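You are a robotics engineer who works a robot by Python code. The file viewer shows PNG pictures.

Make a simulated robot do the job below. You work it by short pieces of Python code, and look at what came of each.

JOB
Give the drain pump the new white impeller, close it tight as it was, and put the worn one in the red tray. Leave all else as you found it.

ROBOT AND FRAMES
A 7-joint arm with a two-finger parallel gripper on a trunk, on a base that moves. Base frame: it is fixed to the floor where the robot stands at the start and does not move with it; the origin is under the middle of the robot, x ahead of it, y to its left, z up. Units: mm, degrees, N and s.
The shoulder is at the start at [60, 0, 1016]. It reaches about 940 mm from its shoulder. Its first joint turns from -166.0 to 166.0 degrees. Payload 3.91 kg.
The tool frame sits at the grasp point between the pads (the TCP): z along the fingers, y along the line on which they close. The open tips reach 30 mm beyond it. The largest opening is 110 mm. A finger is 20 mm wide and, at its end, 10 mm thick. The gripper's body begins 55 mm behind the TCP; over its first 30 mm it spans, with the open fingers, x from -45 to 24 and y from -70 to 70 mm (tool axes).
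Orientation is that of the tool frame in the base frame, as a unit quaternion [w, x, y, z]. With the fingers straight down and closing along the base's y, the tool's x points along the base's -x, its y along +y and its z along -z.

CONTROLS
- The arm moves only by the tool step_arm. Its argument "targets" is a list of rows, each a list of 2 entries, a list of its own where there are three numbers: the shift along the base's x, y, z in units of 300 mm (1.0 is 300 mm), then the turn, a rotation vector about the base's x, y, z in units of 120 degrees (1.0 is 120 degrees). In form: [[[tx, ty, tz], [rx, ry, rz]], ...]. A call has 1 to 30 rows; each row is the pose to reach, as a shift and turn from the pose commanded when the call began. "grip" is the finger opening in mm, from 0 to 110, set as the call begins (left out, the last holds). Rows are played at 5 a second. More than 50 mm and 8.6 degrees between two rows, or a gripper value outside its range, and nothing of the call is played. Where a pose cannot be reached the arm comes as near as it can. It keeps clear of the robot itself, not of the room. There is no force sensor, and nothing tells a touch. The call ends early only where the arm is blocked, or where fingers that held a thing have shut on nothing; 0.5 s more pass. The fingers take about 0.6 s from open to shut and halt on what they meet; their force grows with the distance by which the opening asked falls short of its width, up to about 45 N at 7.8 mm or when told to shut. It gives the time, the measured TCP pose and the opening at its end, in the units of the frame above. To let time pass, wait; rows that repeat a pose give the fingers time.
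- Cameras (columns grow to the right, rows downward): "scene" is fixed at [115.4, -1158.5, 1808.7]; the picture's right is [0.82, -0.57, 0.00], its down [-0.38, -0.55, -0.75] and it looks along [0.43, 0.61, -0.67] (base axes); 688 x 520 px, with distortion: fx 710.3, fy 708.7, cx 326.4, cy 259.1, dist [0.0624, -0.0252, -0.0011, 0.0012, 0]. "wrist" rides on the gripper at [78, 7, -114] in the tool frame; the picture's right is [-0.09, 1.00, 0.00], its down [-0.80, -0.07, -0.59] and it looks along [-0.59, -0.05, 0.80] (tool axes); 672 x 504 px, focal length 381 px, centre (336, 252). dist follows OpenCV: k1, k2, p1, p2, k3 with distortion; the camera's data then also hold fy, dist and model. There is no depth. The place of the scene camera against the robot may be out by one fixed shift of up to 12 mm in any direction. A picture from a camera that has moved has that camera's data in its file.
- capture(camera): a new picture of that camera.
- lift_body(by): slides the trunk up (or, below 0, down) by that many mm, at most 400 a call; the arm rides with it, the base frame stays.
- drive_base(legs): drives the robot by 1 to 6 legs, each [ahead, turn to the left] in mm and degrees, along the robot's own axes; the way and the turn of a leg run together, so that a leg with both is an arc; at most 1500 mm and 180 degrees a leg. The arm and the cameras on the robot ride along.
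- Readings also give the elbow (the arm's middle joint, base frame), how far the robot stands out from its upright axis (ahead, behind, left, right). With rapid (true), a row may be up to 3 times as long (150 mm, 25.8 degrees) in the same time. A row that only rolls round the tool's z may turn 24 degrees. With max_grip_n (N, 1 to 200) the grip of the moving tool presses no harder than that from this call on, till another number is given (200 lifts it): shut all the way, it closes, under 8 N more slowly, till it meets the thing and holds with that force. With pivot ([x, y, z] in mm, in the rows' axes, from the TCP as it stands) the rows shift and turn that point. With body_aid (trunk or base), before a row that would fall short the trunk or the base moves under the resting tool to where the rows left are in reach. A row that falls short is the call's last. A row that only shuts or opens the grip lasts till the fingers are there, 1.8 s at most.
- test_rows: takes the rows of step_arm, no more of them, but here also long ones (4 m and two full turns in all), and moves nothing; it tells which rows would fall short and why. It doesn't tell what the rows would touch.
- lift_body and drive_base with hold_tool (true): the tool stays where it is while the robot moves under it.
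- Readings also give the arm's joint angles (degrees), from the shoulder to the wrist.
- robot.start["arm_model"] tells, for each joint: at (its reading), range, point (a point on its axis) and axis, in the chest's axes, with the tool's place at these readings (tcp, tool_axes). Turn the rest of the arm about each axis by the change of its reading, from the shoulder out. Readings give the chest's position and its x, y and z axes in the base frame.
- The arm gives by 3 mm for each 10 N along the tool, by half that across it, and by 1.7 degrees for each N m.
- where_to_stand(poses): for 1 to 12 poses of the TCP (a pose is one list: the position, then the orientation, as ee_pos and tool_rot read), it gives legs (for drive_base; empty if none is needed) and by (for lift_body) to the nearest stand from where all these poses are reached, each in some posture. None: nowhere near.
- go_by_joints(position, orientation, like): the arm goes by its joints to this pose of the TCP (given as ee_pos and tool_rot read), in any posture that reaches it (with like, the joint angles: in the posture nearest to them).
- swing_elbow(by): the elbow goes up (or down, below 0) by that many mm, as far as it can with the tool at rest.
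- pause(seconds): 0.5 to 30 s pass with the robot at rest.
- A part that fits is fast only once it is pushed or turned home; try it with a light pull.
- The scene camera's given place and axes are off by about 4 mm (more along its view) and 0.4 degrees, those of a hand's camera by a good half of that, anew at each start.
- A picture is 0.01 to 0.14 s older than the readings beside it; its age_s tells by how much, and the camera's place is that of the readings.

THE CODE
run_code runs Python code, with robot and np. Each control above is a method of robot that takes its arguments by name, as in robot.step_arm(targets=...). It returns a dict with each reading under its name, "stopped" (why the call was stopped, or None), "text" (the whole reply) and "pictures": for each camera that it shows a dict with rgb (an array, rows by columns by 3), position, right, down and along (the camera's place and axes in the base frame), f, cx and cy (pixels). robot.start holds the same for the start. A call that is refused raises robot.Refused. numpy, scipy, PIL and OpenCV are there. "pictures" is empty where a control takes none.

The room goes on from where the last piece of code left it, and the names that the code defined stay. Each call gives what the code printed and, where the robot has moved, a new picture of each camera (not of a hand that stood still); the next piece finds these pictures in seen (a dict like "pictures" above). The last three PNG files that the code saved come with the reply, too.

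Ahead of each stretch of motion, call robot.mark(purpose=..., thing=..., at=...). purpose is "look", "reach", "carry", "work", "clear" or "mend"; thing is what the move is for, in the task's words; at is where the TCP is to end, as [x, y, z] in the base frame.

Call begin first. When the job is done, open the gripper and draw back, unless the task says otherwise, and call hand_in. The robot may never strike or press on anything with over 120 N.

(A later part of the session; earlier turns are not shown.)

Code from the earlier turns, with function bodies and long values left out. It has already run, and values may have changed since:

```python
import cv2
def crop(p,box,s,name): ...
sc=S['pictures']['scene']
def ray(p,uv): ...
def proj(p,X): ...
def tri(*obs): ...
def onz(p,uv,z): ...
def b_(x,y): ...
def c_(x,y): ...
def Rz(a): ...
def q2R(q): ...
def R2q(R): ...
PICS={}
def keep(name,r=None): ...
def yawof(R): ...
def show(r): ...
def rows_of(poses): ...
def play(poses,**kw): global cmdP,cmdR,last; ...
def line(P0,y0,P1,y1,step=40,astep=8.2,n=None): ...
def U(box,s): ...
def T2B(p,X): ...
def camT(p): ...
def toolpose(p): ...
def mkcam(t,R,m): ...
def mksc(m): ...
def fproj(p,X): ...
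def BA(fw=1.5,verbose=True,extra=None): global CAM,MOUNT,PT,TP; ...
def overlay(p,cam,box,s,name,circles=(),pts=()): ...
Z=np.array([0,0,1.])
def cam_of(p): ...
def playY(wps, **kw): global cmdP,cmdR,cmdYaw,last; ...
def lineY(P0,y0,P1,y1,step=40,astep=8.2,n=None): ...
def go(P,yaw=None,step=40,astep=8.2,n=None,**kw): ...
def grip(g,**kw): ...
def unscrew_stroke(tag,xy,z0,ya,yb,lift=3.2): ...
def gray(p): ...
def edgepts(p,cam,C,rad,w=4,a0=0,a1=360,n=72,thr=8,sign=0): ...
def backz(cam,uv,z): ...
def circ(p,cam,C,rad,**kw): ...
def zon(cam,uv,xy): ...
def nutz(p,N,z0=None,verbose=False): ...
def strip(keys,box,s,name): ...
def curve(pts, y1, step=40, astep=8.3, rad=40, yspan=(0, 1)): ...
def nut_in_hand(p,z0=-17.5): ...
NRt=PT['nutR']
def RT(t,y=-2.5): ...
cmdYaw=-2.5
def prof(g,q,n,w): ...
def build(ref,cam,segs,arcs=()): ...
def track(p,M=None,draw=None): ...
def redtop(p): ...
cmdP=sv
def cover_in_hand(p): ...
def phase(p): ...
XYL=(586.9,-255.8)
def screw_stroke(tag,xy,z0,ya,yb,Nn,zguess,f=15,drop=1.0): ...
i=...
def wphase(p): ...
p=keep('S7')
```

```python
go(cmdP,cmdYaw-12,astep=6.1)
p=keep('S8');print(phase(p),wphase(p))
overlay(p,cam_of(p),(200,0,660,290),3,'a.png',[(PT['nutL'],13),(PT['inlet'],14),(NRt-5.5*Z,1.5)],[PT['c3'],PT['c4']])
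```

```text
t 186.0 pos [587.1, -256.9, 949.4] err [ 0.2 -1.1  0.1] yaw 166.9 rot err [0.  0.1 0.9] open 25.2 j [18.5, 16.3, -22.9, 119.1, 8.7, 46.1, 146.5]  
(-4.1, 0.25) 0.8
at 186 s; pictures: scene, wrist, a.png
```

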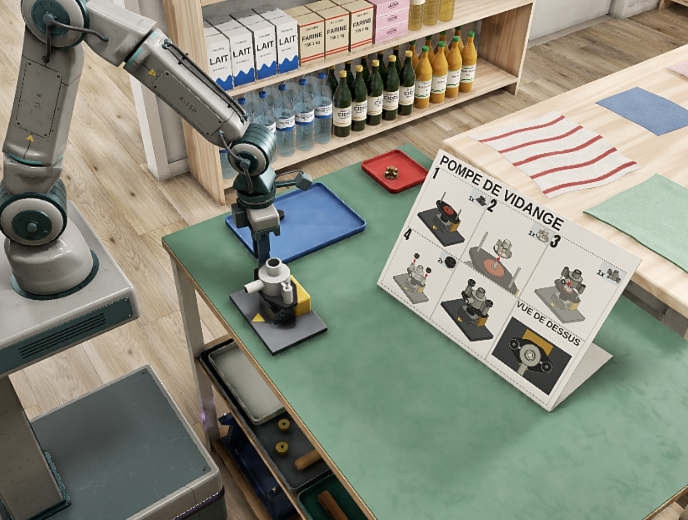

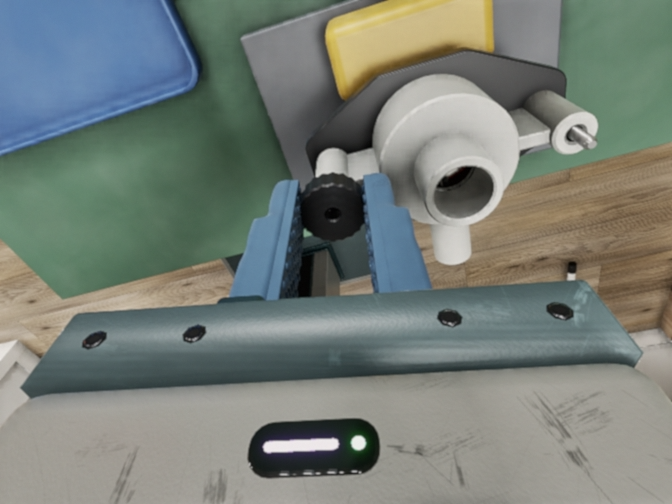

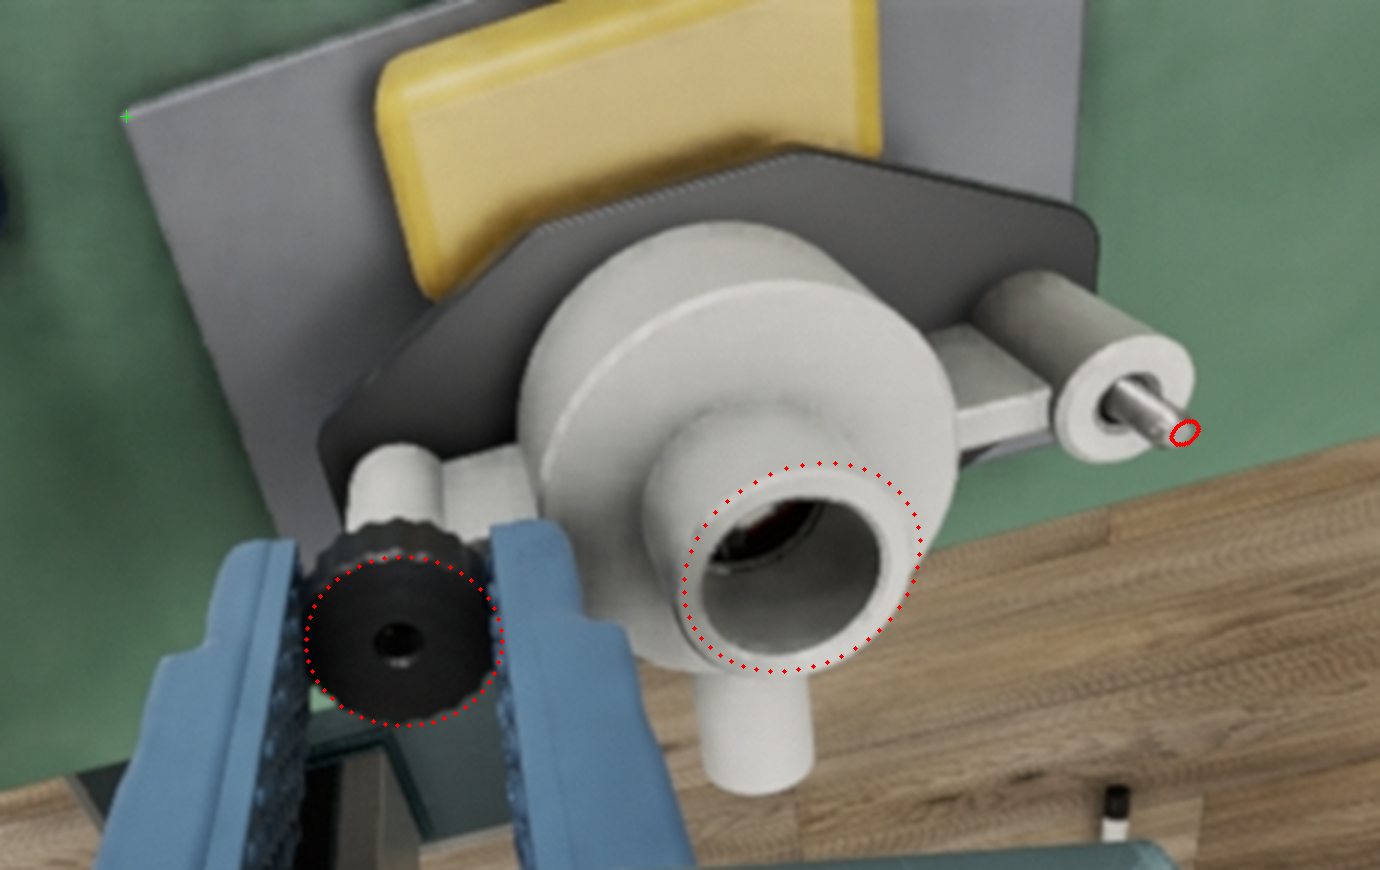

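```python
uS=U((200,0),3)
SEGS=[(uS(130,125),uS(272,520),812),(uS(1084,10),uS(1075,195),812),(uS(140,103),uS(450,3),803),(uS(445,300),uS(520,238),882.6),(uS(890,167),uS(1060,203),878),(uS(1099,250),uS(1090,300),882.6),(uS(322,450),uS(340,520),882.6),(uS(378,120),uS(415,270),852),(uS(878,10),uS(882,135),852)]
pp=PICS['S8'];MODS=build(pp,cam_of(pp),SEGS);print(len(MODS))
def yerr(p): return np.degrees((toolpose(p)[1]*p['cmd'][1].inv()).as_rotvec())[2]
for k in ['w4','w5','w6','L2a','L3a','S1b','S2b','S4b','S5b','S6','S7','S8']:
    p=PICS[k];t=track(p,MODS);yc=yawof(p['cmd'][1])
    print(k,'read lag %.2f'%yerr(p),'image lag %.2f'%((t[1][2]-yc+180)%360-180),t)
```

```text
95
w4 read lag 0.06 image lag 0.04 (array([ 587.22, -256.55,  949.39]), array([  0.46,   0.16, 150.04]), 57, 0.17)
w5 read lag 0.06 image lag 0.03 (array([ 587.53, -256.26,  949.3 ]), array([  0.47,   0.11, 150.03]), 57, 0.11)
w6 read lag -0.10 image lag -0.12 (array([ 586.74, -256.51,  949.43]), array([ -0.31,  -0.35, 173.88]), 94, 0.16)
L2a read lag 0.08 image lag 0.06 (array([ 586.26, -256.11,  951.58]), array([  0.06,  -0.16, 145.06]), 45, 0.18)
L3a read lag -0.21 image lag -0.21 (array([ 585.76, -255.83,  950.82]), array([ -0.25,   0.04, 144.79]), 45, 0.17)
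S1b read lag -0.15 image lag -0.22 (array([ 585.85, -255.73,  952.37]), array([ -0.18,   0.35, 144.78]), 46, 0.15)
S2b read lag -0.18 image lag -0.00 (array([ 587.51, -256.06,  949.07]), array([  0.34,   0.2 , 146.  ]), 47, 0.2)
S4b read lag -0.42 image lag -0.43 (array([ 586.44, -256.16,  949.15]), array([ -0.41,   0.06, 145.57]), 46, 0.14)
S5b read lag 0.26 image lag 0.51 (array([ 586.22, -256.61,  949.79]), array([  -0.17,    0.23, -169.49]), 75, 0.22)
S6 read lag 0.13 image lag 0.22 (array([ 586.11, -256.59,  949.88]), array([   0.31,    0.09, -169.78]), 75, 0.22)
S7 read lag 0.64 image lag 0.71 (array([ 586.57, -256.46,  949.69]), array([  0.04,  -0.06, 178.71]), 92, 0.21)
S8 read lag 0.94 image lag 0.95 (array([ 586.66, -256.24,  949.65]), array([  0.22,   0.03, 166.95]), 94, 0.01)
at 186 s; pictures: none, as the robot has not moved
```

```python
go(cmdP,cmdYaw-6,astep=6.1)
p=keep('S9');print(phase(p),wphase(p),yerr(p))
robot.mark(purpose="clear",thing="left thumb nut",at=[586,-257,995])
grip(36)
p=keep('S10');print(phase(p),wphase(p),yerr(p),nutz(p,PT['nutL']))
robot.mark(purpose="reach",thing="right thumb nut in the blue tray",at=[744,-52,838])
G=np.array([744.2,-50.5,838.0])
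wps=curve([[XYL[0],XYL[1],1000],[690,-120,965],G+[0,0,70],G+[0,0,24]],-30,step=32,rad=25,yspan=(.04,1))
playY(wps)
p=keep('B0');c=circ(p,cam_of(p),[744.3,-52.2,820.8],3,sign=1,thr=3)[0];print(toolpose(p)[0],c)
overlay(p,cam_of(p),(270,120,400,240),7,'a.png',[(c,13),(c,3)])
s=robot.capture(camera='scene')['pictures']['scene']
strip([sc,s],(240,235,305,310),11,'b.png')
```

```text
t 186.5 pos [587.2, -256.9, 949.4] err [ 0.3 -1.1  0.1] yaw 160.9 rot err [0.  0.1 0.9] open 25.2 j [17.4, 16.5, -24.2, 119.1, 9.1, 46.2, 152.1]  
(-4.6, 0.21) 12.3 0.8895359349205268
t 187.0 pos [587.7, -256.3, 949.4] err [ 0.8 -0.5  0.1] yaw 160.1 rot err [0.  0.1 0.1] open 36.1 j [17.2, 16.5, -24.3, 119.1, 9.3, 46.2, 152.8]  
(-3.8, 0.21) 12.3 0.11172908916533654 (array([ -0.34,  -0.01, 932.45]), 55, 30)
t 191.9 pos [741.8, -52.7, 862.5] err [-2.4 -2.2  0.5] yaw -30.0 rot err [ 0.1  0.1 -0. ] open 36.1 j [17.8, 33.0, 14.6, 109.3, -12.2, 39.3, 34.0]  
[741.08 -52.82 862.52] [743.25 -50.73 820.8 ]
at 192 s; pictures: scene, wrist, a.png, b.png
```

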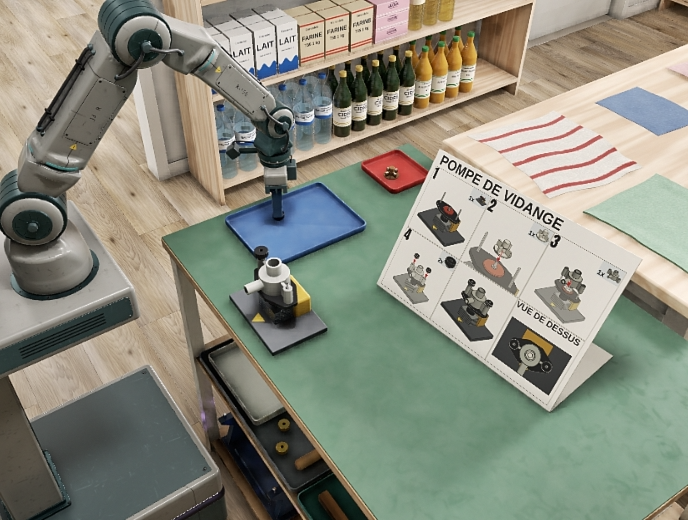

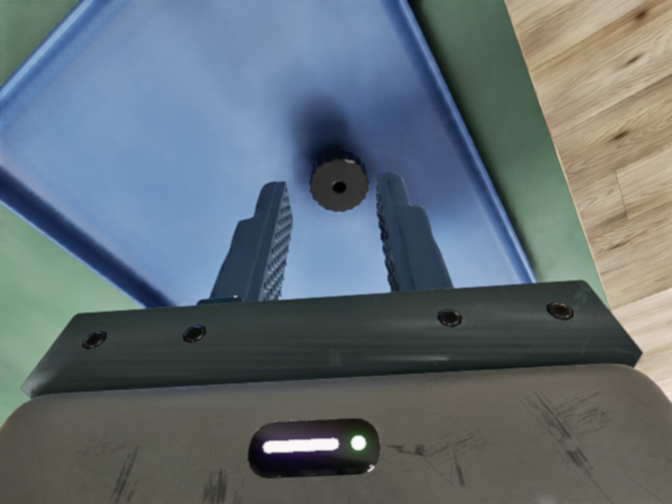

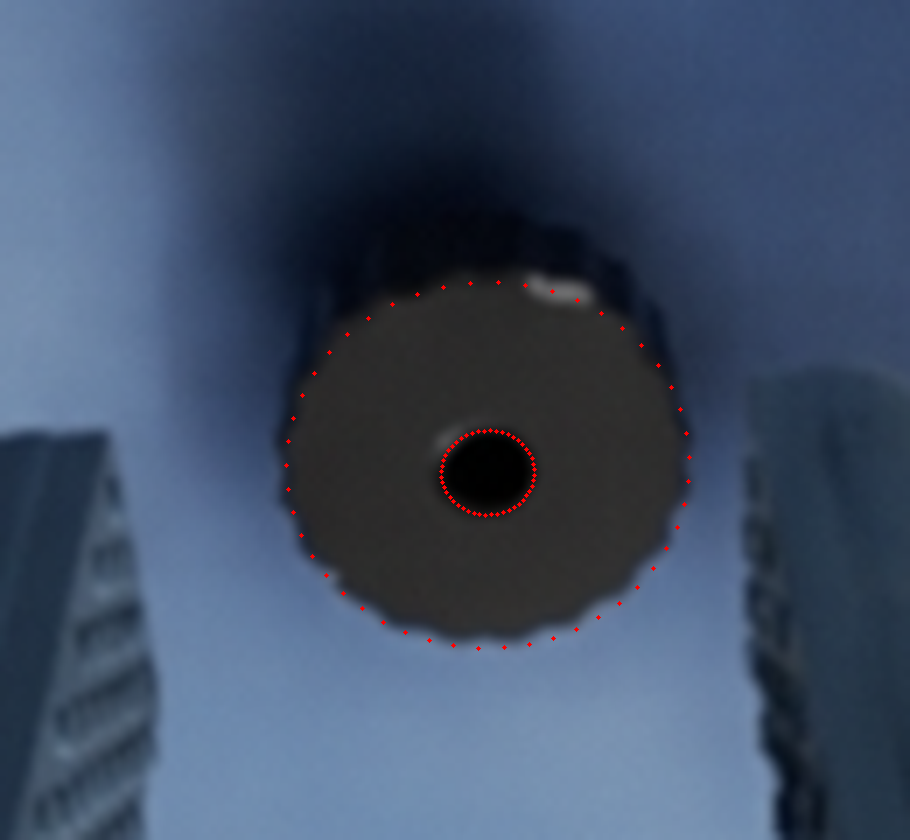

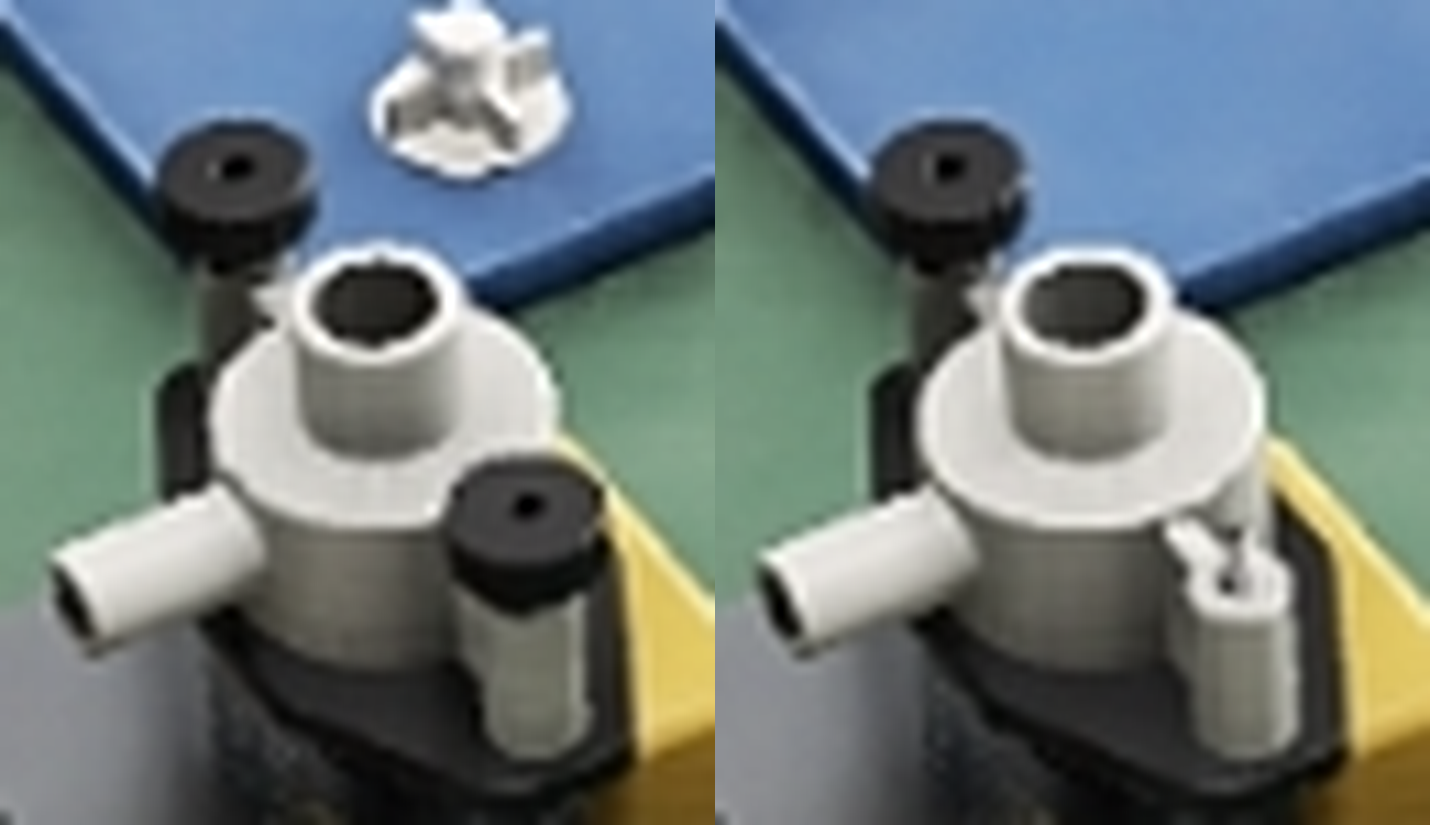

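```python
for k in ['S6','S7','S8','S9','S10']:
    p=PICS[k];t=track(p,MODS);yc=yawof(p['cmd'][1])
    print(k,'read lag %.2f'%yerr(p),'image lag %.2f'%((t[1][2]-yc+180)%360-180),t)
def tshift(a,b,box):
    A=cv2.cvtColor(a['rgb'],cv2.COLOR_RGB2GRAY).astype(np.float32);B=cv2.cvtColor(b['rgb'],cv2.COLOR_RGB2GRAY).astype(np.float32)
    W=np.float32([[1,0,box[0]],[0,1,box[1]]])
    cc,W=cv2.findTransformECC(A[box[1]:box[3],box[0]:box[2]],B,W,cv2.MOTION_TRANSLATION,(3,100,1e-6),None,3)
    return (W[:,2]-box[:2]).round(2),round(cc,3)
for nm,box in dict(c1=(264,344,284,362),c2=(224,288,238,304),c4=(316,320,334,338),nutL=(251,243,272,256),inlet=(264,256,284,268),spout=(241,279,258,296)).items(): print(nm,tshift(sc,s,box))
strip(['S8','S9','S10'],(200,0,620,260),1,'a.png')
print(tshift(PICS['S9'],PICS['S10'],(540,80,610,140)),tshift(PICS['S9'],PICS['S10'],(315,140,350,235)))
```

```text
S6 read lag 0.13 image lag 0.22 (array([ 586.11, -256.59,  949.88]), array([   0.31,    0.09, -169.78]), 75, 0.22)
S7 read lag 0.64 image lag 0.71 (array([ 586.57, -256.46,  949.69]), array([  0.04,  -0.06, 178.71]), 92, 0.21)
S8 read lag 0.94 image lag 0.95 (array([ 586.66, -256.24,  949.65]), array([  0.22,   0.03, 166.95]), 94, 0.01)
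S9 read lag 0.89 image lag 0.92 (array([ 586.91, -256.15,  949.57]), array([  0.43,   0.12, 160.92]), 81, 0.13)
S10 read lag 0.11 image lag 0.13 (array([ 587.37, -255.55,  949.51]), array([  0.43,   0.07, 160.13]), 80, 0.11)
c1 (array([-0.26, -0.09]), 0.998)
c2 (array([-0.18, -0.1 ]), 0.996)
c4 (array([-0.12, -0.03]), 0.997)
nutL (array([-0.18, -0.26]), 0.985)
inlet (array([-0.34,  0.22]), 0.981)
spout (array([-0.57,  0.18]), 0.994)
(array([ 1.89, -2.83]), 0.99) (array([1.82, 0.61]), 0.998)
at 192 s; pictures: a.png
```

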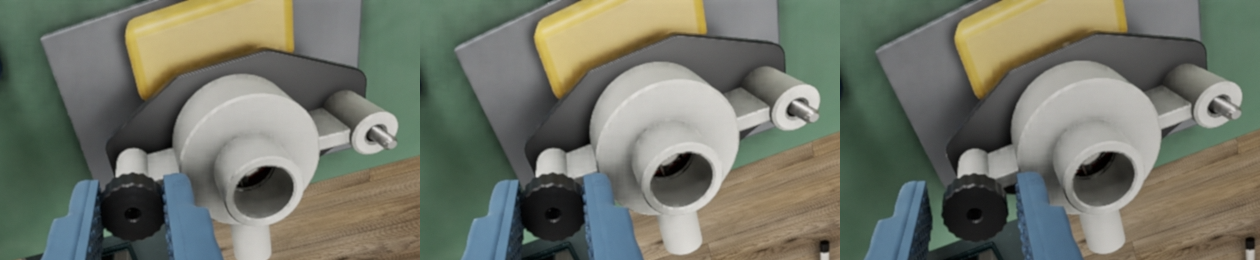

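```python
G=np.array([744.8,-49.2,837.7])
go(G,step=13)
p=keep('B1');nh=nut_in_hand(p);print(toolpose(p)[0],nh)
if abs(nh[1]+17.2)<2.5:
    grip(0)
    p=keep('B2');print(toolpose(p)[0],nut_in_hand(p))
    robot.mark(purpose="carry",thing="right thumb nut onto its stud",at=[582,-357,953])
    H=np.array([582.4,-355.5,966.0])
    wps=curve([G+[0,0,70],[650,-230,1005],H+[0,0,38],H+[0,0,9]],136,step=32,rad=30,yspan=(.05,1))+[(H+[0,0,3],136),(H,136)]
    playY(wps)
    p=keep('B3');print(toolpose(p)[0],nut_in_hand(p))
    strip(['R5','B3'],(145,0,445,300),3,'a.png')
```

```text
t 192.7 pos [744.0, -52.1, 839.3] err [-0.8 -2.9  1.6] yaw -30.1 rot err [ 0.3  0.2 -0.1] open 36.1 j [16.9, 35.6, 13.5, 109.4, -13.0, 36.5, 34.9]  
[743.55 -52.4  839.43] [  1.1 -18. ]
t 193.3 pos [743.9, -50.7, 838.2] err [-0.9 -1.5  0.5] yaw -30.1 rot err [ 0.3  0.2 -0.1] open 25.1 j [16.7, 35.7, 13.5, 109.3, -13.0, 36.6, 35.0]  
[743.64 -51.13 838.43] [  0.02 -17.79]
t 198.4 pos [582.3, -356.1, 967.0] err [-0.1 -0.6  1. ] yaw 136.0 rot err [ 0.1  0.1 -0. ] open 25.1 j [84.9, 29.4, 48.0, 105.3, -25.6, 57.1, -162.0]  
[ 582.12 -356.29  967.73] [  0.13 -17.96]
at 198 s; pictures: scene, wrist, a.png
```

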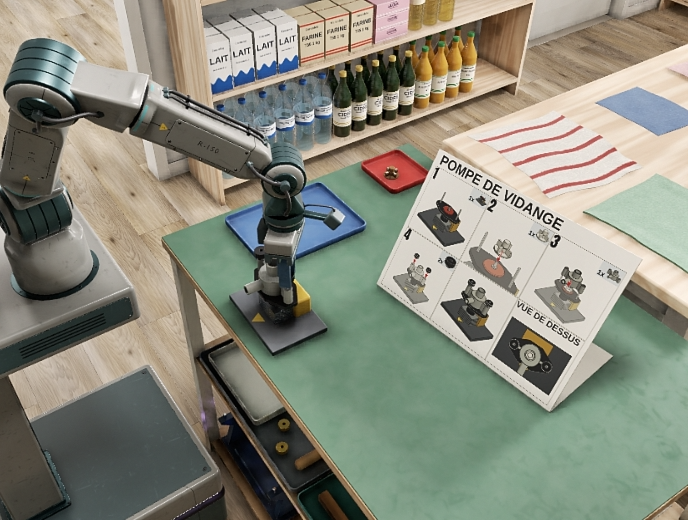

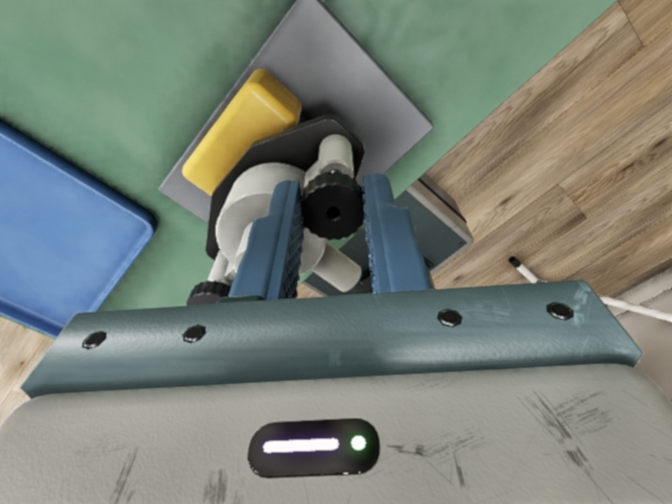

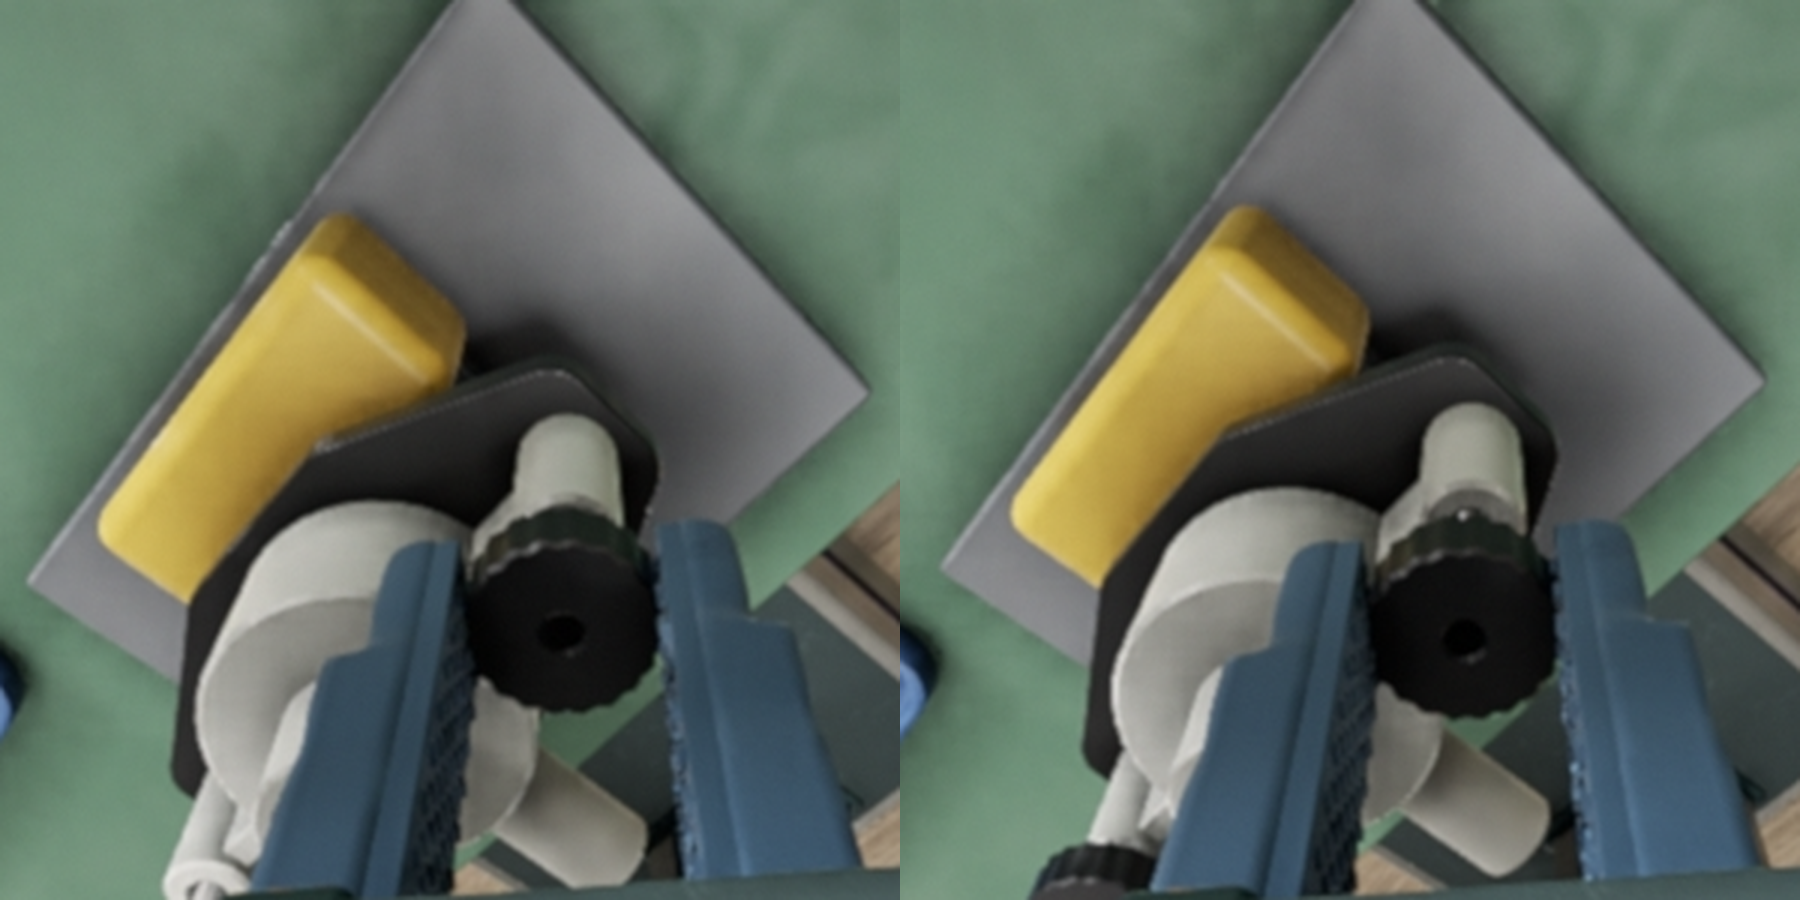

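```python
uR=U((145,0),3)
SEGR=[(uR(27,580),uR(170,680),812),(uR(870,395),uR(735,522),812),(uR(520,5),uR(868,388),808),(uR(30,575),uR(450,5),806),(uR(110,500),uR(310,235),852),(uR(110,555),uR(183,602),852),(uR(195,590),uR(310,455),882.6),(uR(187,610),uR(172,765),882.6),(uR(330,432),uR(445,392),878),(uR(590,378),uR(650,450),878)]
pp=PICS['R5'];MODR=build(pp,cam_of(pp),SEGR);print(len(MODR))
for k in ['R1a','R1b','R2a','R2b','R3a','R3b','R4a','R4b','R5','B3']: print(k,track(PICS[k],MODR),toolpose(PICS[k])[0],nut_in_hand(PICS[k]))
```

```text
115
R1a (array([ 582.2 , -357.36,  951.13]), array([  0.  ,  -0.16, 134.99]), 113, 0.13) [ 581.45 -356.38  951.46] [ -0.44 -17.51]
R1b (array([ 582.2 , -357.47,  951.96]), array([ -0.07,  -0.36, 129.97]), 113, 0.13) [ 582.71 -357.15  951.09] [  0.19 -17.89]
R2a (array([ 582.14, -357.05,  951.29]), array([  0.22,  -0.19, 127.87]), 105, 0.17) [ 581.47 -356.91  951.08] [  0.14 -17.98]
R2b (array([ 581.75, -357.05,  952.1 ]), array([ -0.04,  -0.34, 135.96]), 115, 0.1) [ 581.24 -356.63  952.2 ] [ -0.1  -18.07]
R3a (array([ 582.66, -357.48,  951.47]), array([  0.17,   0.23, 128.22]), 106, 0.12) [ 581.91 -357.27  951.84] [  0.14 -16.27]
R3b (array([ 582.33, -357.4 ,  952.41]), array([ -0.04,   0.16, 136.05]), 115, 0.09) [ 582.44 -357.13  951.64] [  0.05 -16.44]
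R4a (array([ 581.87, -356.76,  953.34]), array([  0.12,  -0.19, 128.26]), 110, 0.15) [ 581.38 -356.29  953.66] [  0.3  -19.05]
R4b (array([ 581.92, -356.81,  955.84]), array([ -0.  ,   0.08, 136.19]), 113, 0.1) [ 581.77 -355.87  956.52] [  0.05 -19.21]
R5 (array([ 582.13, -356.18,  959.61]), array([  0.04,   0.05, 135.99]), 115, 0.0) [ 582.12 -356.17  959.6 ] [  0.15 -19.3 ]
B3 (array([ 582.4 , -356.59,  966.84]), array([  0.25,  -0.29, 135.93]), 110, 0.09) [ 582.12 -356.29  967.73] [  0.13 -17.96]
at 198 s; pictures: none, as the robot has not moved
```

```python
XYR=(582.2,-356.0)
playY([([XYR[0],XYR[1],z],136) for z in (964,961.5,959,956.5)])
p=keep('B4');t=track(p,MODR);print(t,toolpose(p)[0],nut_in_hand(p))
if t[0][2]<959:
    playY([([XYR[0],XYR[1],z],136) for z in (954,951.8)])
    p=keep('B5');print(track(p,MODR),toolpose(p)[0],nut_in_hand(p),nutz(p,PT['nutR'],936.5))
strip(['R4b',p],(145,0,445,300),3,'a.png')
```

```text
t 199.7 pos [582.4, -357.4, 956.8] err [ 0.2 -1.4  0.3] yaw 136.0 rot err [ 0.1  0.1 -0. ] open 25.1 j [84.3, 30.3, 47.3, 105.7, -26.5, 56.0, -161.4]  
(array([ 582.87, -357.21,  957.21]), array([  0.12,  -0.27, 135.87]), 113, 0.1) [ 582.22 -356.7   957.25] [  0.14 -17.94]
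t 200.3 pos [582.3, -357.1, 954.9] err [ 0.1 -1.1  3.1] yaw 136.0 rot err [ 0.1  0.1 -0. ] open 25.1 j [84.3, 30.5, 47.2, 105.8, -26.7, 55.6, -161.3]  
(array([ 582.47, -357.67,  954.8 ]), array([  0.15,  -0.31, 135.85]), 115, 0.13) [ 582.18 -357.3   955.07] [  0.14 -17.9 ] (array([ -0.28,  -0.4 , 936.11]), 60, 30)
at 200 s; pictures: scene, wrist, a.png
```

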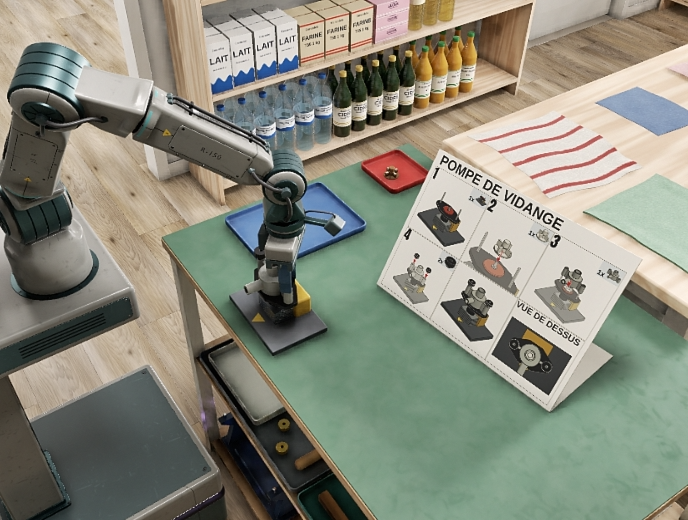

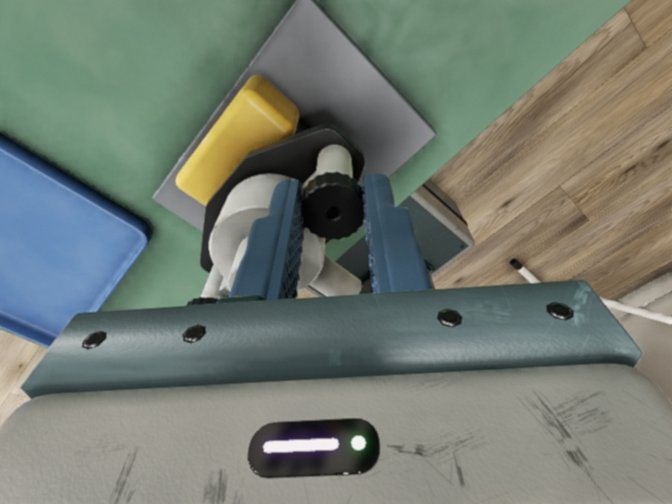

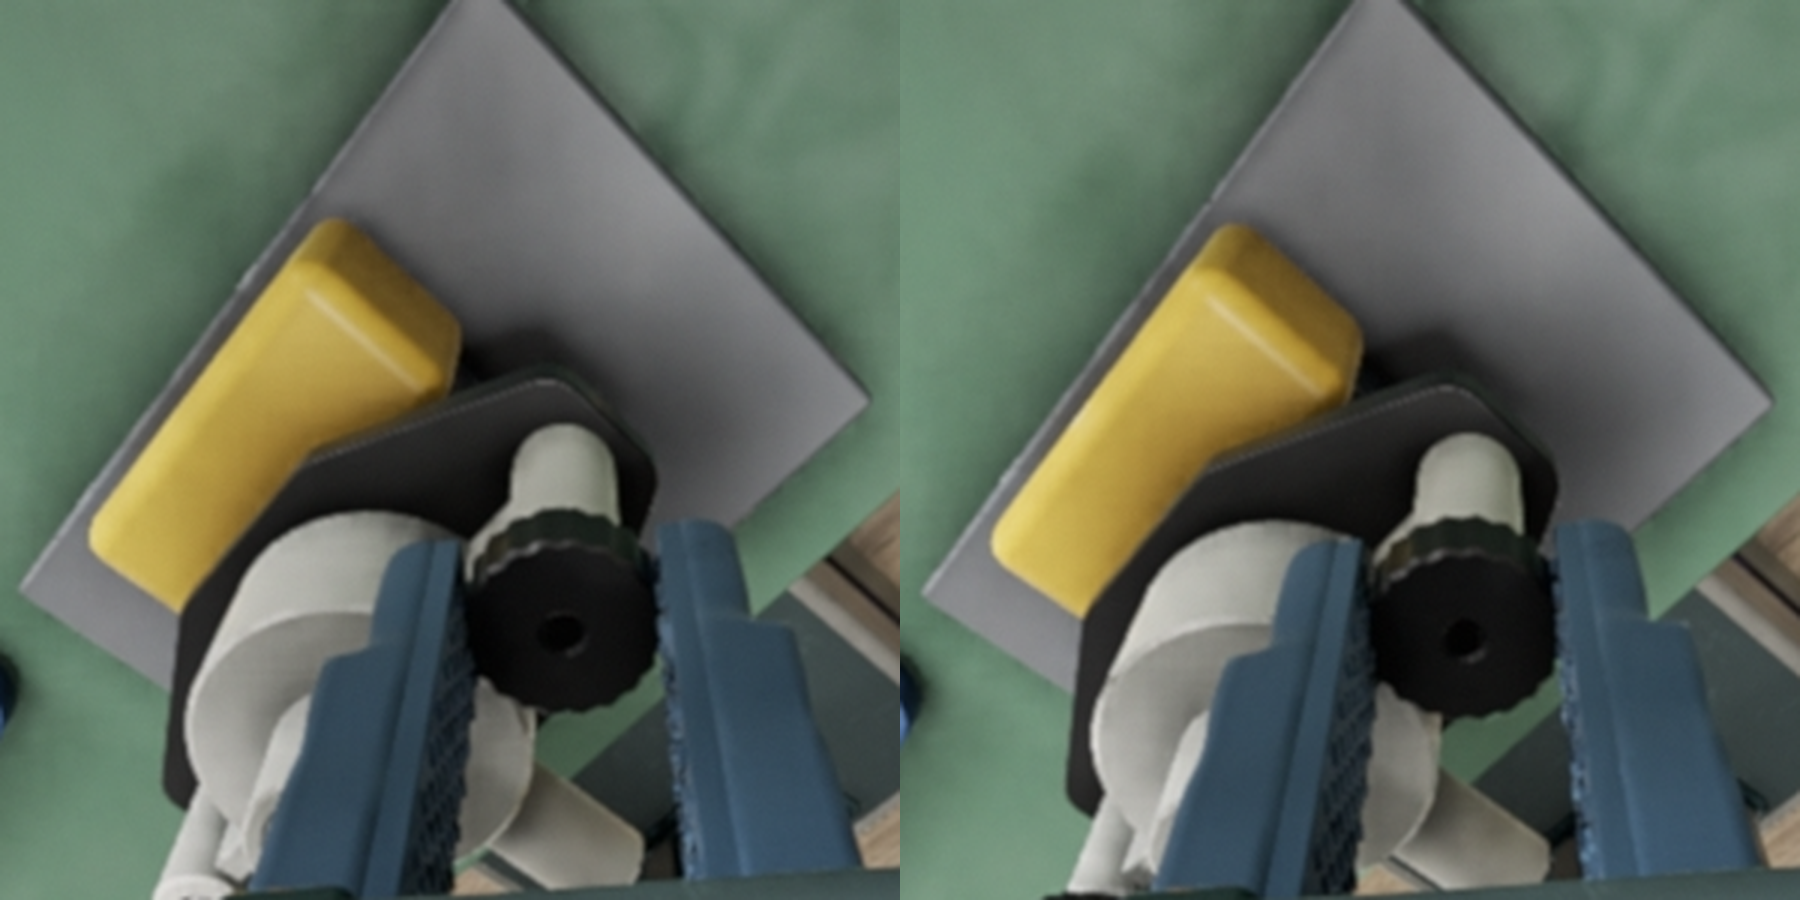

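```python
robot.mark(purpose="work",thing="right thumb nut: screw tight",at=[582,-357,950])
XYR=(582.3,-355.8)
go([XYR[0],XYR[1],951.5],-231,astep=23.5)
p=keep('T1b');z1=nutz(p,PT['nutR'],935.5)[0][2];print(track(p,MODR),nut_in_hand(p),z1,phase(PICS['B5']),phase(p))
tot=367
if z1<935.9:
    for i in (2,3):
        sl=screw_stroke('T%d'%i,XYR,952.4-.8*(i-2),136,-231,PT['nutR'],935);tot+=367
        p=PICS['T%db'%i];print(track(p,MODR),nut_in_hand(p))
strip(['R2a','T1b',p],(295,135,370,250),6,'b.png')
```

```text
t 204.0 pos [581.9, -356.6, 953.0] err [-0.4 -0.8  1.5] yaw 129.2 rot err [ 0.2 -0.2  0.2] open 25.1 j [22.4, 26.4, -33.0, 106.1, 18.0, 52.7, 167.1]  
(array([ 582.59, -357.87,  954.02]), array([  0.  ,  -0.32, 129.31]), 112, 0.13) [  0.25 -17.83] 935.06 (5.3, 0.21) (6.0, 0.24)
t 204.5 pos [583.0, -356.3, 951.9] err [ 0.7 -0.5  0.4] yaw 129.2 rot err [ 0.2 -0.2  0.2] open 34.4 j [22.3, 26.4, -32.9, 106.5, 18.1, 52.3, 167.1]  
t 208.2 pos [582.8, -356.6, 953.1] err [ 0.5 -0.8  0.7] yaw 136.2 rot err [-0.2  0.2  0.2] open 34.4 j [83.9, 30.3, 46.7, 106.2, -26.9, 55.2, -161.4]  
t 209.1 pos [582.8, -356.7, 953.1] err [ 0.5 -0.9  0.7] yaw 136.2 rot err [-0.2  0.2  0.2] open 26.3 j [83.9, 30.3, 46.7, 106.2, -26.9, 55.1, -161.4]  
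t 212.8 pos [582.3, -356.8, 953.1] err [ 0.  -1.   1.7] yaw 128.8 rot err [ 0.2 -0.1 -0.2] open 26.0 j [21.5, 26.8, -34.3, 106.3, 19.0, 52.7, 166.6]  
T2 nut z 935.1 935.03 phase (-0.5, 0.22) (-0.2, 0.1) slip 0.3
(array([ 582.34, -357.48,  952.49]), array([  0.03,  -0.36, 128.9 ]), 111, 0.14) [  0.13 -17.55]
t 213.3 pos [582.4, -356.7, 953.1] err [ 0.1 -0.9  1.7] yaw 128.8 rot err [-0.2  0.1 -0.2] open 33.9 j [21.0, 26.8, -34.5, 106.4, 18.5, 52.4, 167.1]  
t 217.0 pos [582.4, -357.9, 951.5] err [ 0.1 -2.1 -0.1] yaw 136.1 rot err [-0.2  0.2  0.1] open 33.9 j [83.5, 30.3, 46.1, 106.3, -26.6, 54.8, -161.5]  
t 218.3 pos [582.4, -357.9, 951.4] err [ 0.1 -2.1 -0.2] yaw 136.1 rot err [-0.1  0.3  0.1] open 26.3 j [83.5, 30.3, 46.1, 106.2, -26.6, 54.8, -161.6]  
t 222.0 pos [582.2, -358.0, 951.0] err [-0.1 -2.2  0.4] yaw 128.9 rot err [ 0.3 -0.1 -0.1] open 26.3 j [22.1, 26.8, -33.5, 106.2, 18.6, 52.6, 167.0]  
T3 nut z 934.32 933.75 phase (-5.3, 0.23) (-5.7, 0.29) slip -0.4
(array([ 582.53, -357.73,  951.3 ]), array([  0.1 ,  -0.38, 128.88]), 114, 0.13) [  0.09 -16.87]
at 222 s; pictures: scene, wrist, b.png
```

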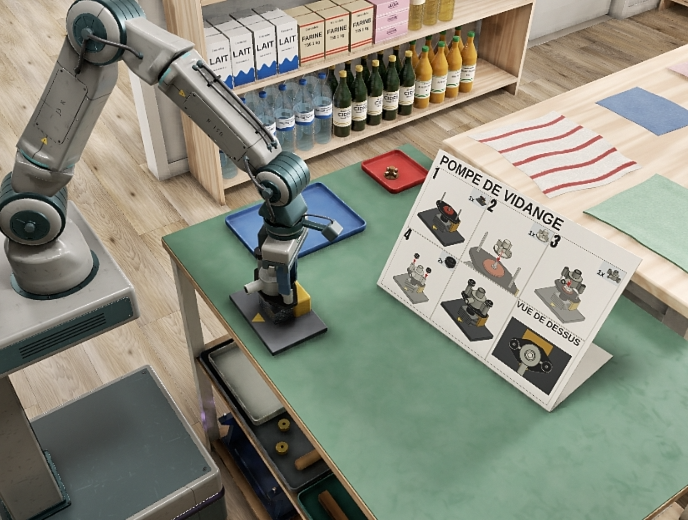

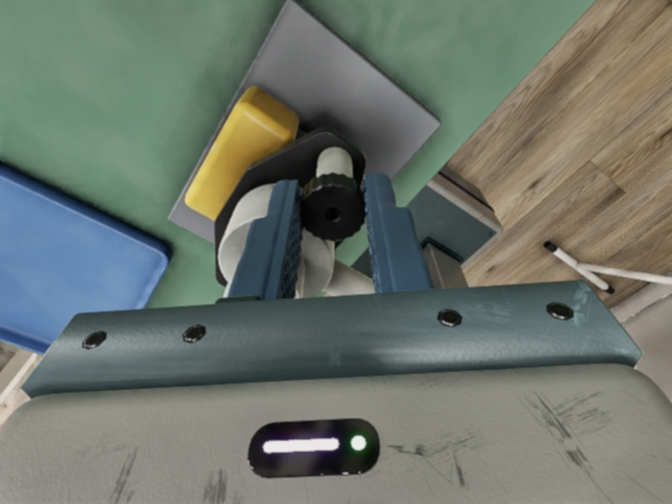

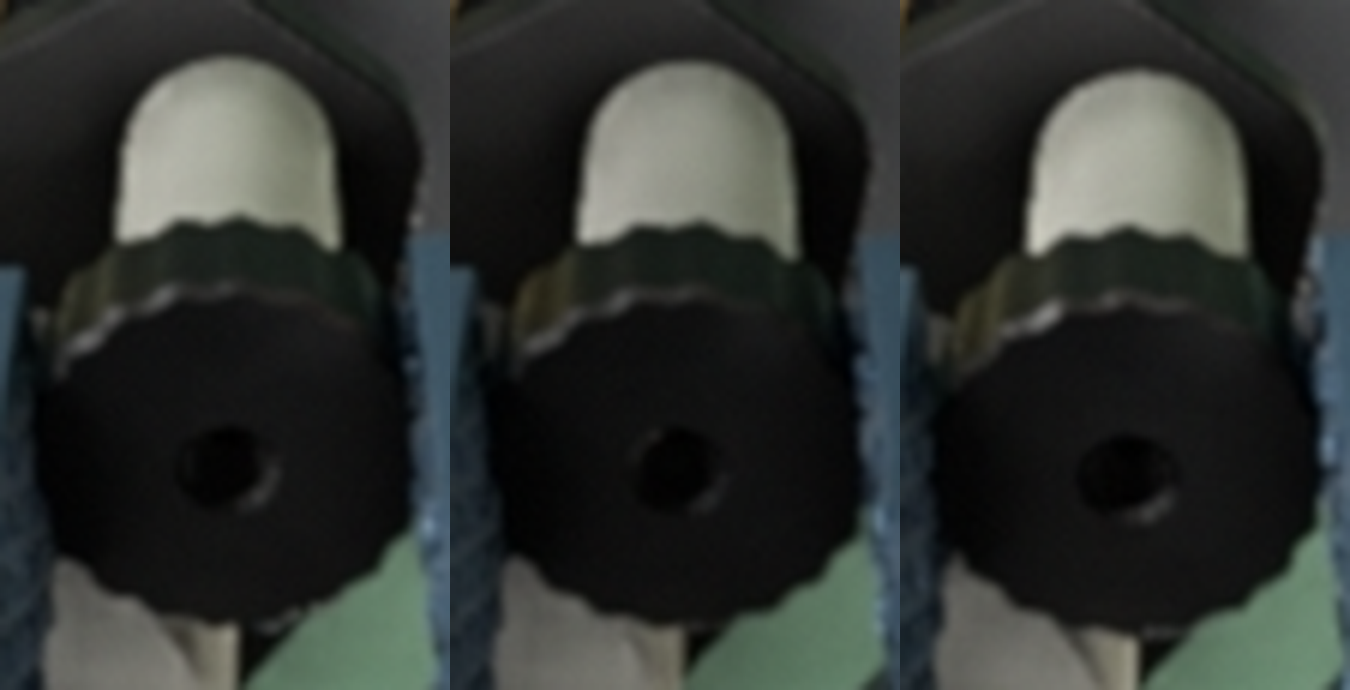

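```python
sl=screw_stroke('T4',XYR,950.8,136,-143,PT['nutR'],934,f=200,drop=.7);tot+=279
print(tot,yerr(PICS['T4b']))
lag=yerr(PICS['T4b'])
while cmdYaw>-230 and lag<0.85:
    d=min(22 if lag<0.2 else 11,cmdYaw+231)
    go(cmdP,cmdYaw-d,astep=7.5);tot+=d
    p=keep('T_%d'%tot);lag=yerr(p);print('total',tot,'lag %.2f'%lag,phase(p))
overlay(p,cam_of(p),(100,0,560,290),3,'a.png',[(PT['nutR'],13)],[PT['c1'],PT['c3'],PT['c4']])
```

```text
t 223.1 pos [582.5, -358.4, 951.0] err [ 0.2 -2.6  0.4] yaw 128.8 rot err [-0.2  0.2 -0.2] open 34.3 j [21.7, 26.8, -33.7, 106.2, 18.1, 52.4, 167.4]  
t 226.8 pos [580.9, -356.2, 951.3] err [-1.4 -0.4  0.5] yaw 136.2 rot err [-0.   0.3  0.2] open 34.3 j [84.2, 30.6, 47.2, 106.4, -27.4, 55.0, -161.0]  
t 227.3 pos [580.7, -356.3, 950.9] err [-1.6 -0.5  0.1] yaw 136.2 rot err [-0.1  0.3  0.2] open 25.4 j [84.2, 30.6, 47.1, 106.4, -27.4, 55.0, -161.0]  
t 230.3 pos [582.0, -356.7, 949.4] err [-0.3 -0.9 -0.7] yaw -143.2 rot err [-0.2  0.2 -0.2] open 25.4 j [36.3, 23.9, -14.9, 106.5, 7.5, 50.4, 88.5]  
T4 nut z 933.71 932.66 phase (5.9, 0.24) (5.0, 0.21) slip -0.9
1380 -0.16605773372156693
t 231.2 pos [581.9, -356.5, 949.3] err [-0.4 -0.7 -0.8] yaw -165.1 rot err [-0.3  0.2 -0.1] open 25.4 j [32.2, 24.5, -20.0, 106.5, 10.2, 50.8, 107.9]  
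total 1402 lag -0.06 (4.7, 0.2)
t 232.2 pos [581.9, -356.3, 949.3] err [-0.4 -0.5 -0.8] yaw 173.0 rot err [-0.1  0.2  0. ] open 25.4 j [28.1, 25.2, -25.3, 106.5, 13.2, 51.3, 127.5]  
total 1424 lag -0.01 (4.8, 0.19)
t 233.1 pos [581.6, -355.1, 950.3] err [-0.7  0.7  0.2] yaw 151.2 rot err [0.1 0.2 0.2] open 25.4 j [25.9, 25.8, -28.3, 106.4, 15.0, 51.7, 147.7]  
total 1446 lag 0.21 (6.4, 0.15)
t 233.9 pos [581.7, -355.1, 950.3] err [-0.6  0.7  0.2] yaw 140.4 rot err [0.1 0.2 0.4] open 25.4 j [23.8, 26.3, -30.9, 106.3, 16.5, 52.1, 157.2]  
total 1457 lag 0.38 (5.3, 0.21)
t 234.6 pos [581.7, -355.0, 950.2] err [-0.6  0.8  0.1] yaw 129.4 rot err [-0.1  0.2  0.4] open 25.4 j [21.8, 26.8, -33.6, 106.4, 18.3, 52.3, 166.7]  
total 1468 lag 0.37 (5.4, 0.18)
at 235 s; pictures: scene, wrist, a.png
```

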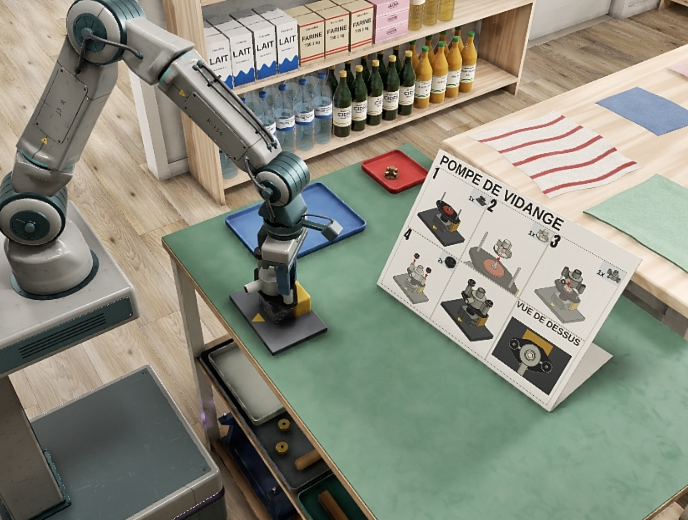

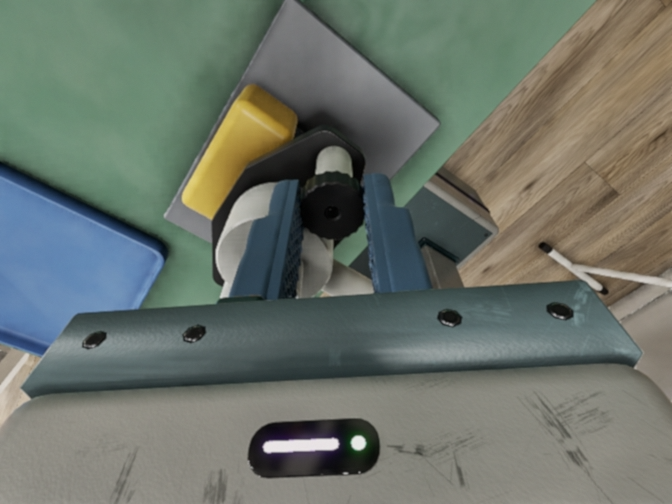

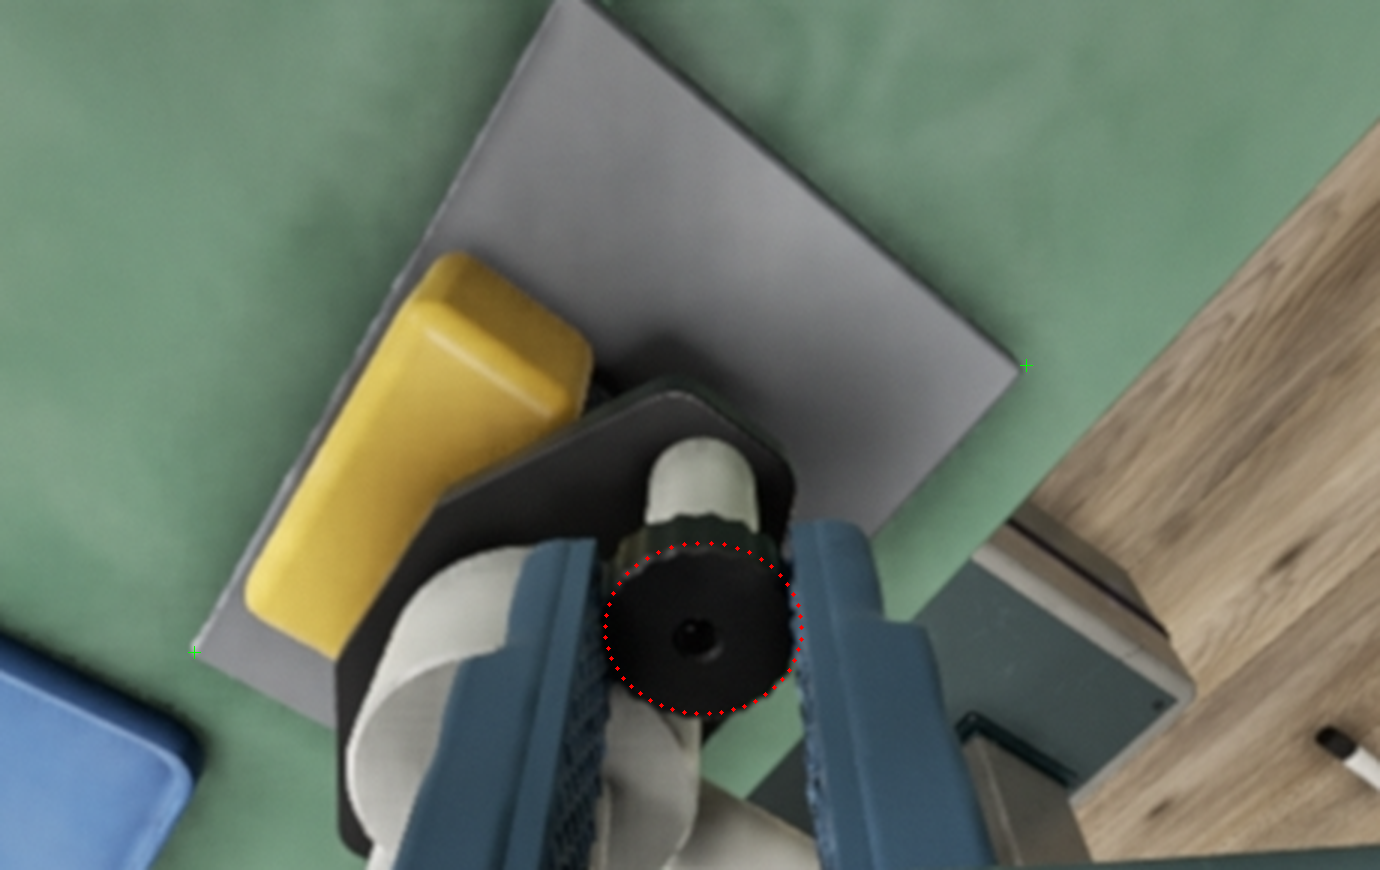

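```python
print(track(p,MODR))
grip(34)
p=keep('T5o');print('free lag',yerr(p),track(p,MODR))
go(cmdP,-165,astep=23)
grip(0)
p=keep('T5a');print('start lag',yerr(p),phase(p))
lag=0
for d in (11,11,8):
    go(cmdP,cmdYaw-d,astep=8.1);tot+=d
    p=keep('T_%d'%tot);lag=yerr(p);print('total',tot,'lag %.2f'%lag,phase(p))
    if lag>0.95: break
overlay(p,cam_of(p),(100,0,560,290),3,'a.png',[(PT['nutR'],13)],[PT['c1'],PT['c3'],PT['c4']])
```

```text
(array([ 581.97, -356.84,  950.07]), array([  0.3 ,   0.01, 129.48]), 111, 0.11)
t 235.3 pos [582.8, -356.9, 950.8] err [ 0.5 -1.1  0.7] yaw 129.2 rot err [-0.1  0.2  0.2] open 33.7 j [21.7, 26.9, -33.7, 106.3, 18.3, 52.3, 167.0]  
free lag 0.11089634056574403 (array([ 582.73, -357.23,  950.02]), array([  0.25,   0.03, 129.1 ]), 111, 0.13)
t 236.4 pos [581.7, -358.4, 950.7] err [-0.6 -2.6  0.6] yaw -164.9 rot err [ 0.1 -0.1  0.1] open 33.7 j [32.5, 24.6, -19.9, 106.3, 10.7, 51.0, 107.3]  
t 236.9 pos [582.0, -358.0, 948.8] err [-0.3 -2.2 -1.3] yaw -164.9 rot err [0.1 0.  0.1] open 25.3 j [32.4, 24.6, -19.9, 106.4, 10.6, 50.9, 107.4]  
start lag 0.10339468636169168 (-6.2, 0.19)
t 237.7 pos [582.0, -357.9, 948.8] err [-0.3 -2.1 -1.3] yaw -175.4 rot err [0.1 0.  0.6] open 25.3 j [30.4, 24.9, -22.5, 106.5, 12.0, 51.0, 116.8]  
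total 1479 lag 0.62 (-6.4, 0.21)
t 238.5 pos [582.1, -357.9, 948.8] err [-0.2 -2.1 -1.3] yaw 174.0 rot err [0.1 0.1 1. ] open 25.3 j [28.4, 25.2, -25.0, 106.5, 13.4, 51.3, 126.2]  
total 1490 lag 0.98 (-6.1, 0.25)
at 238 s; pictures: scene, wrist, a.png
```

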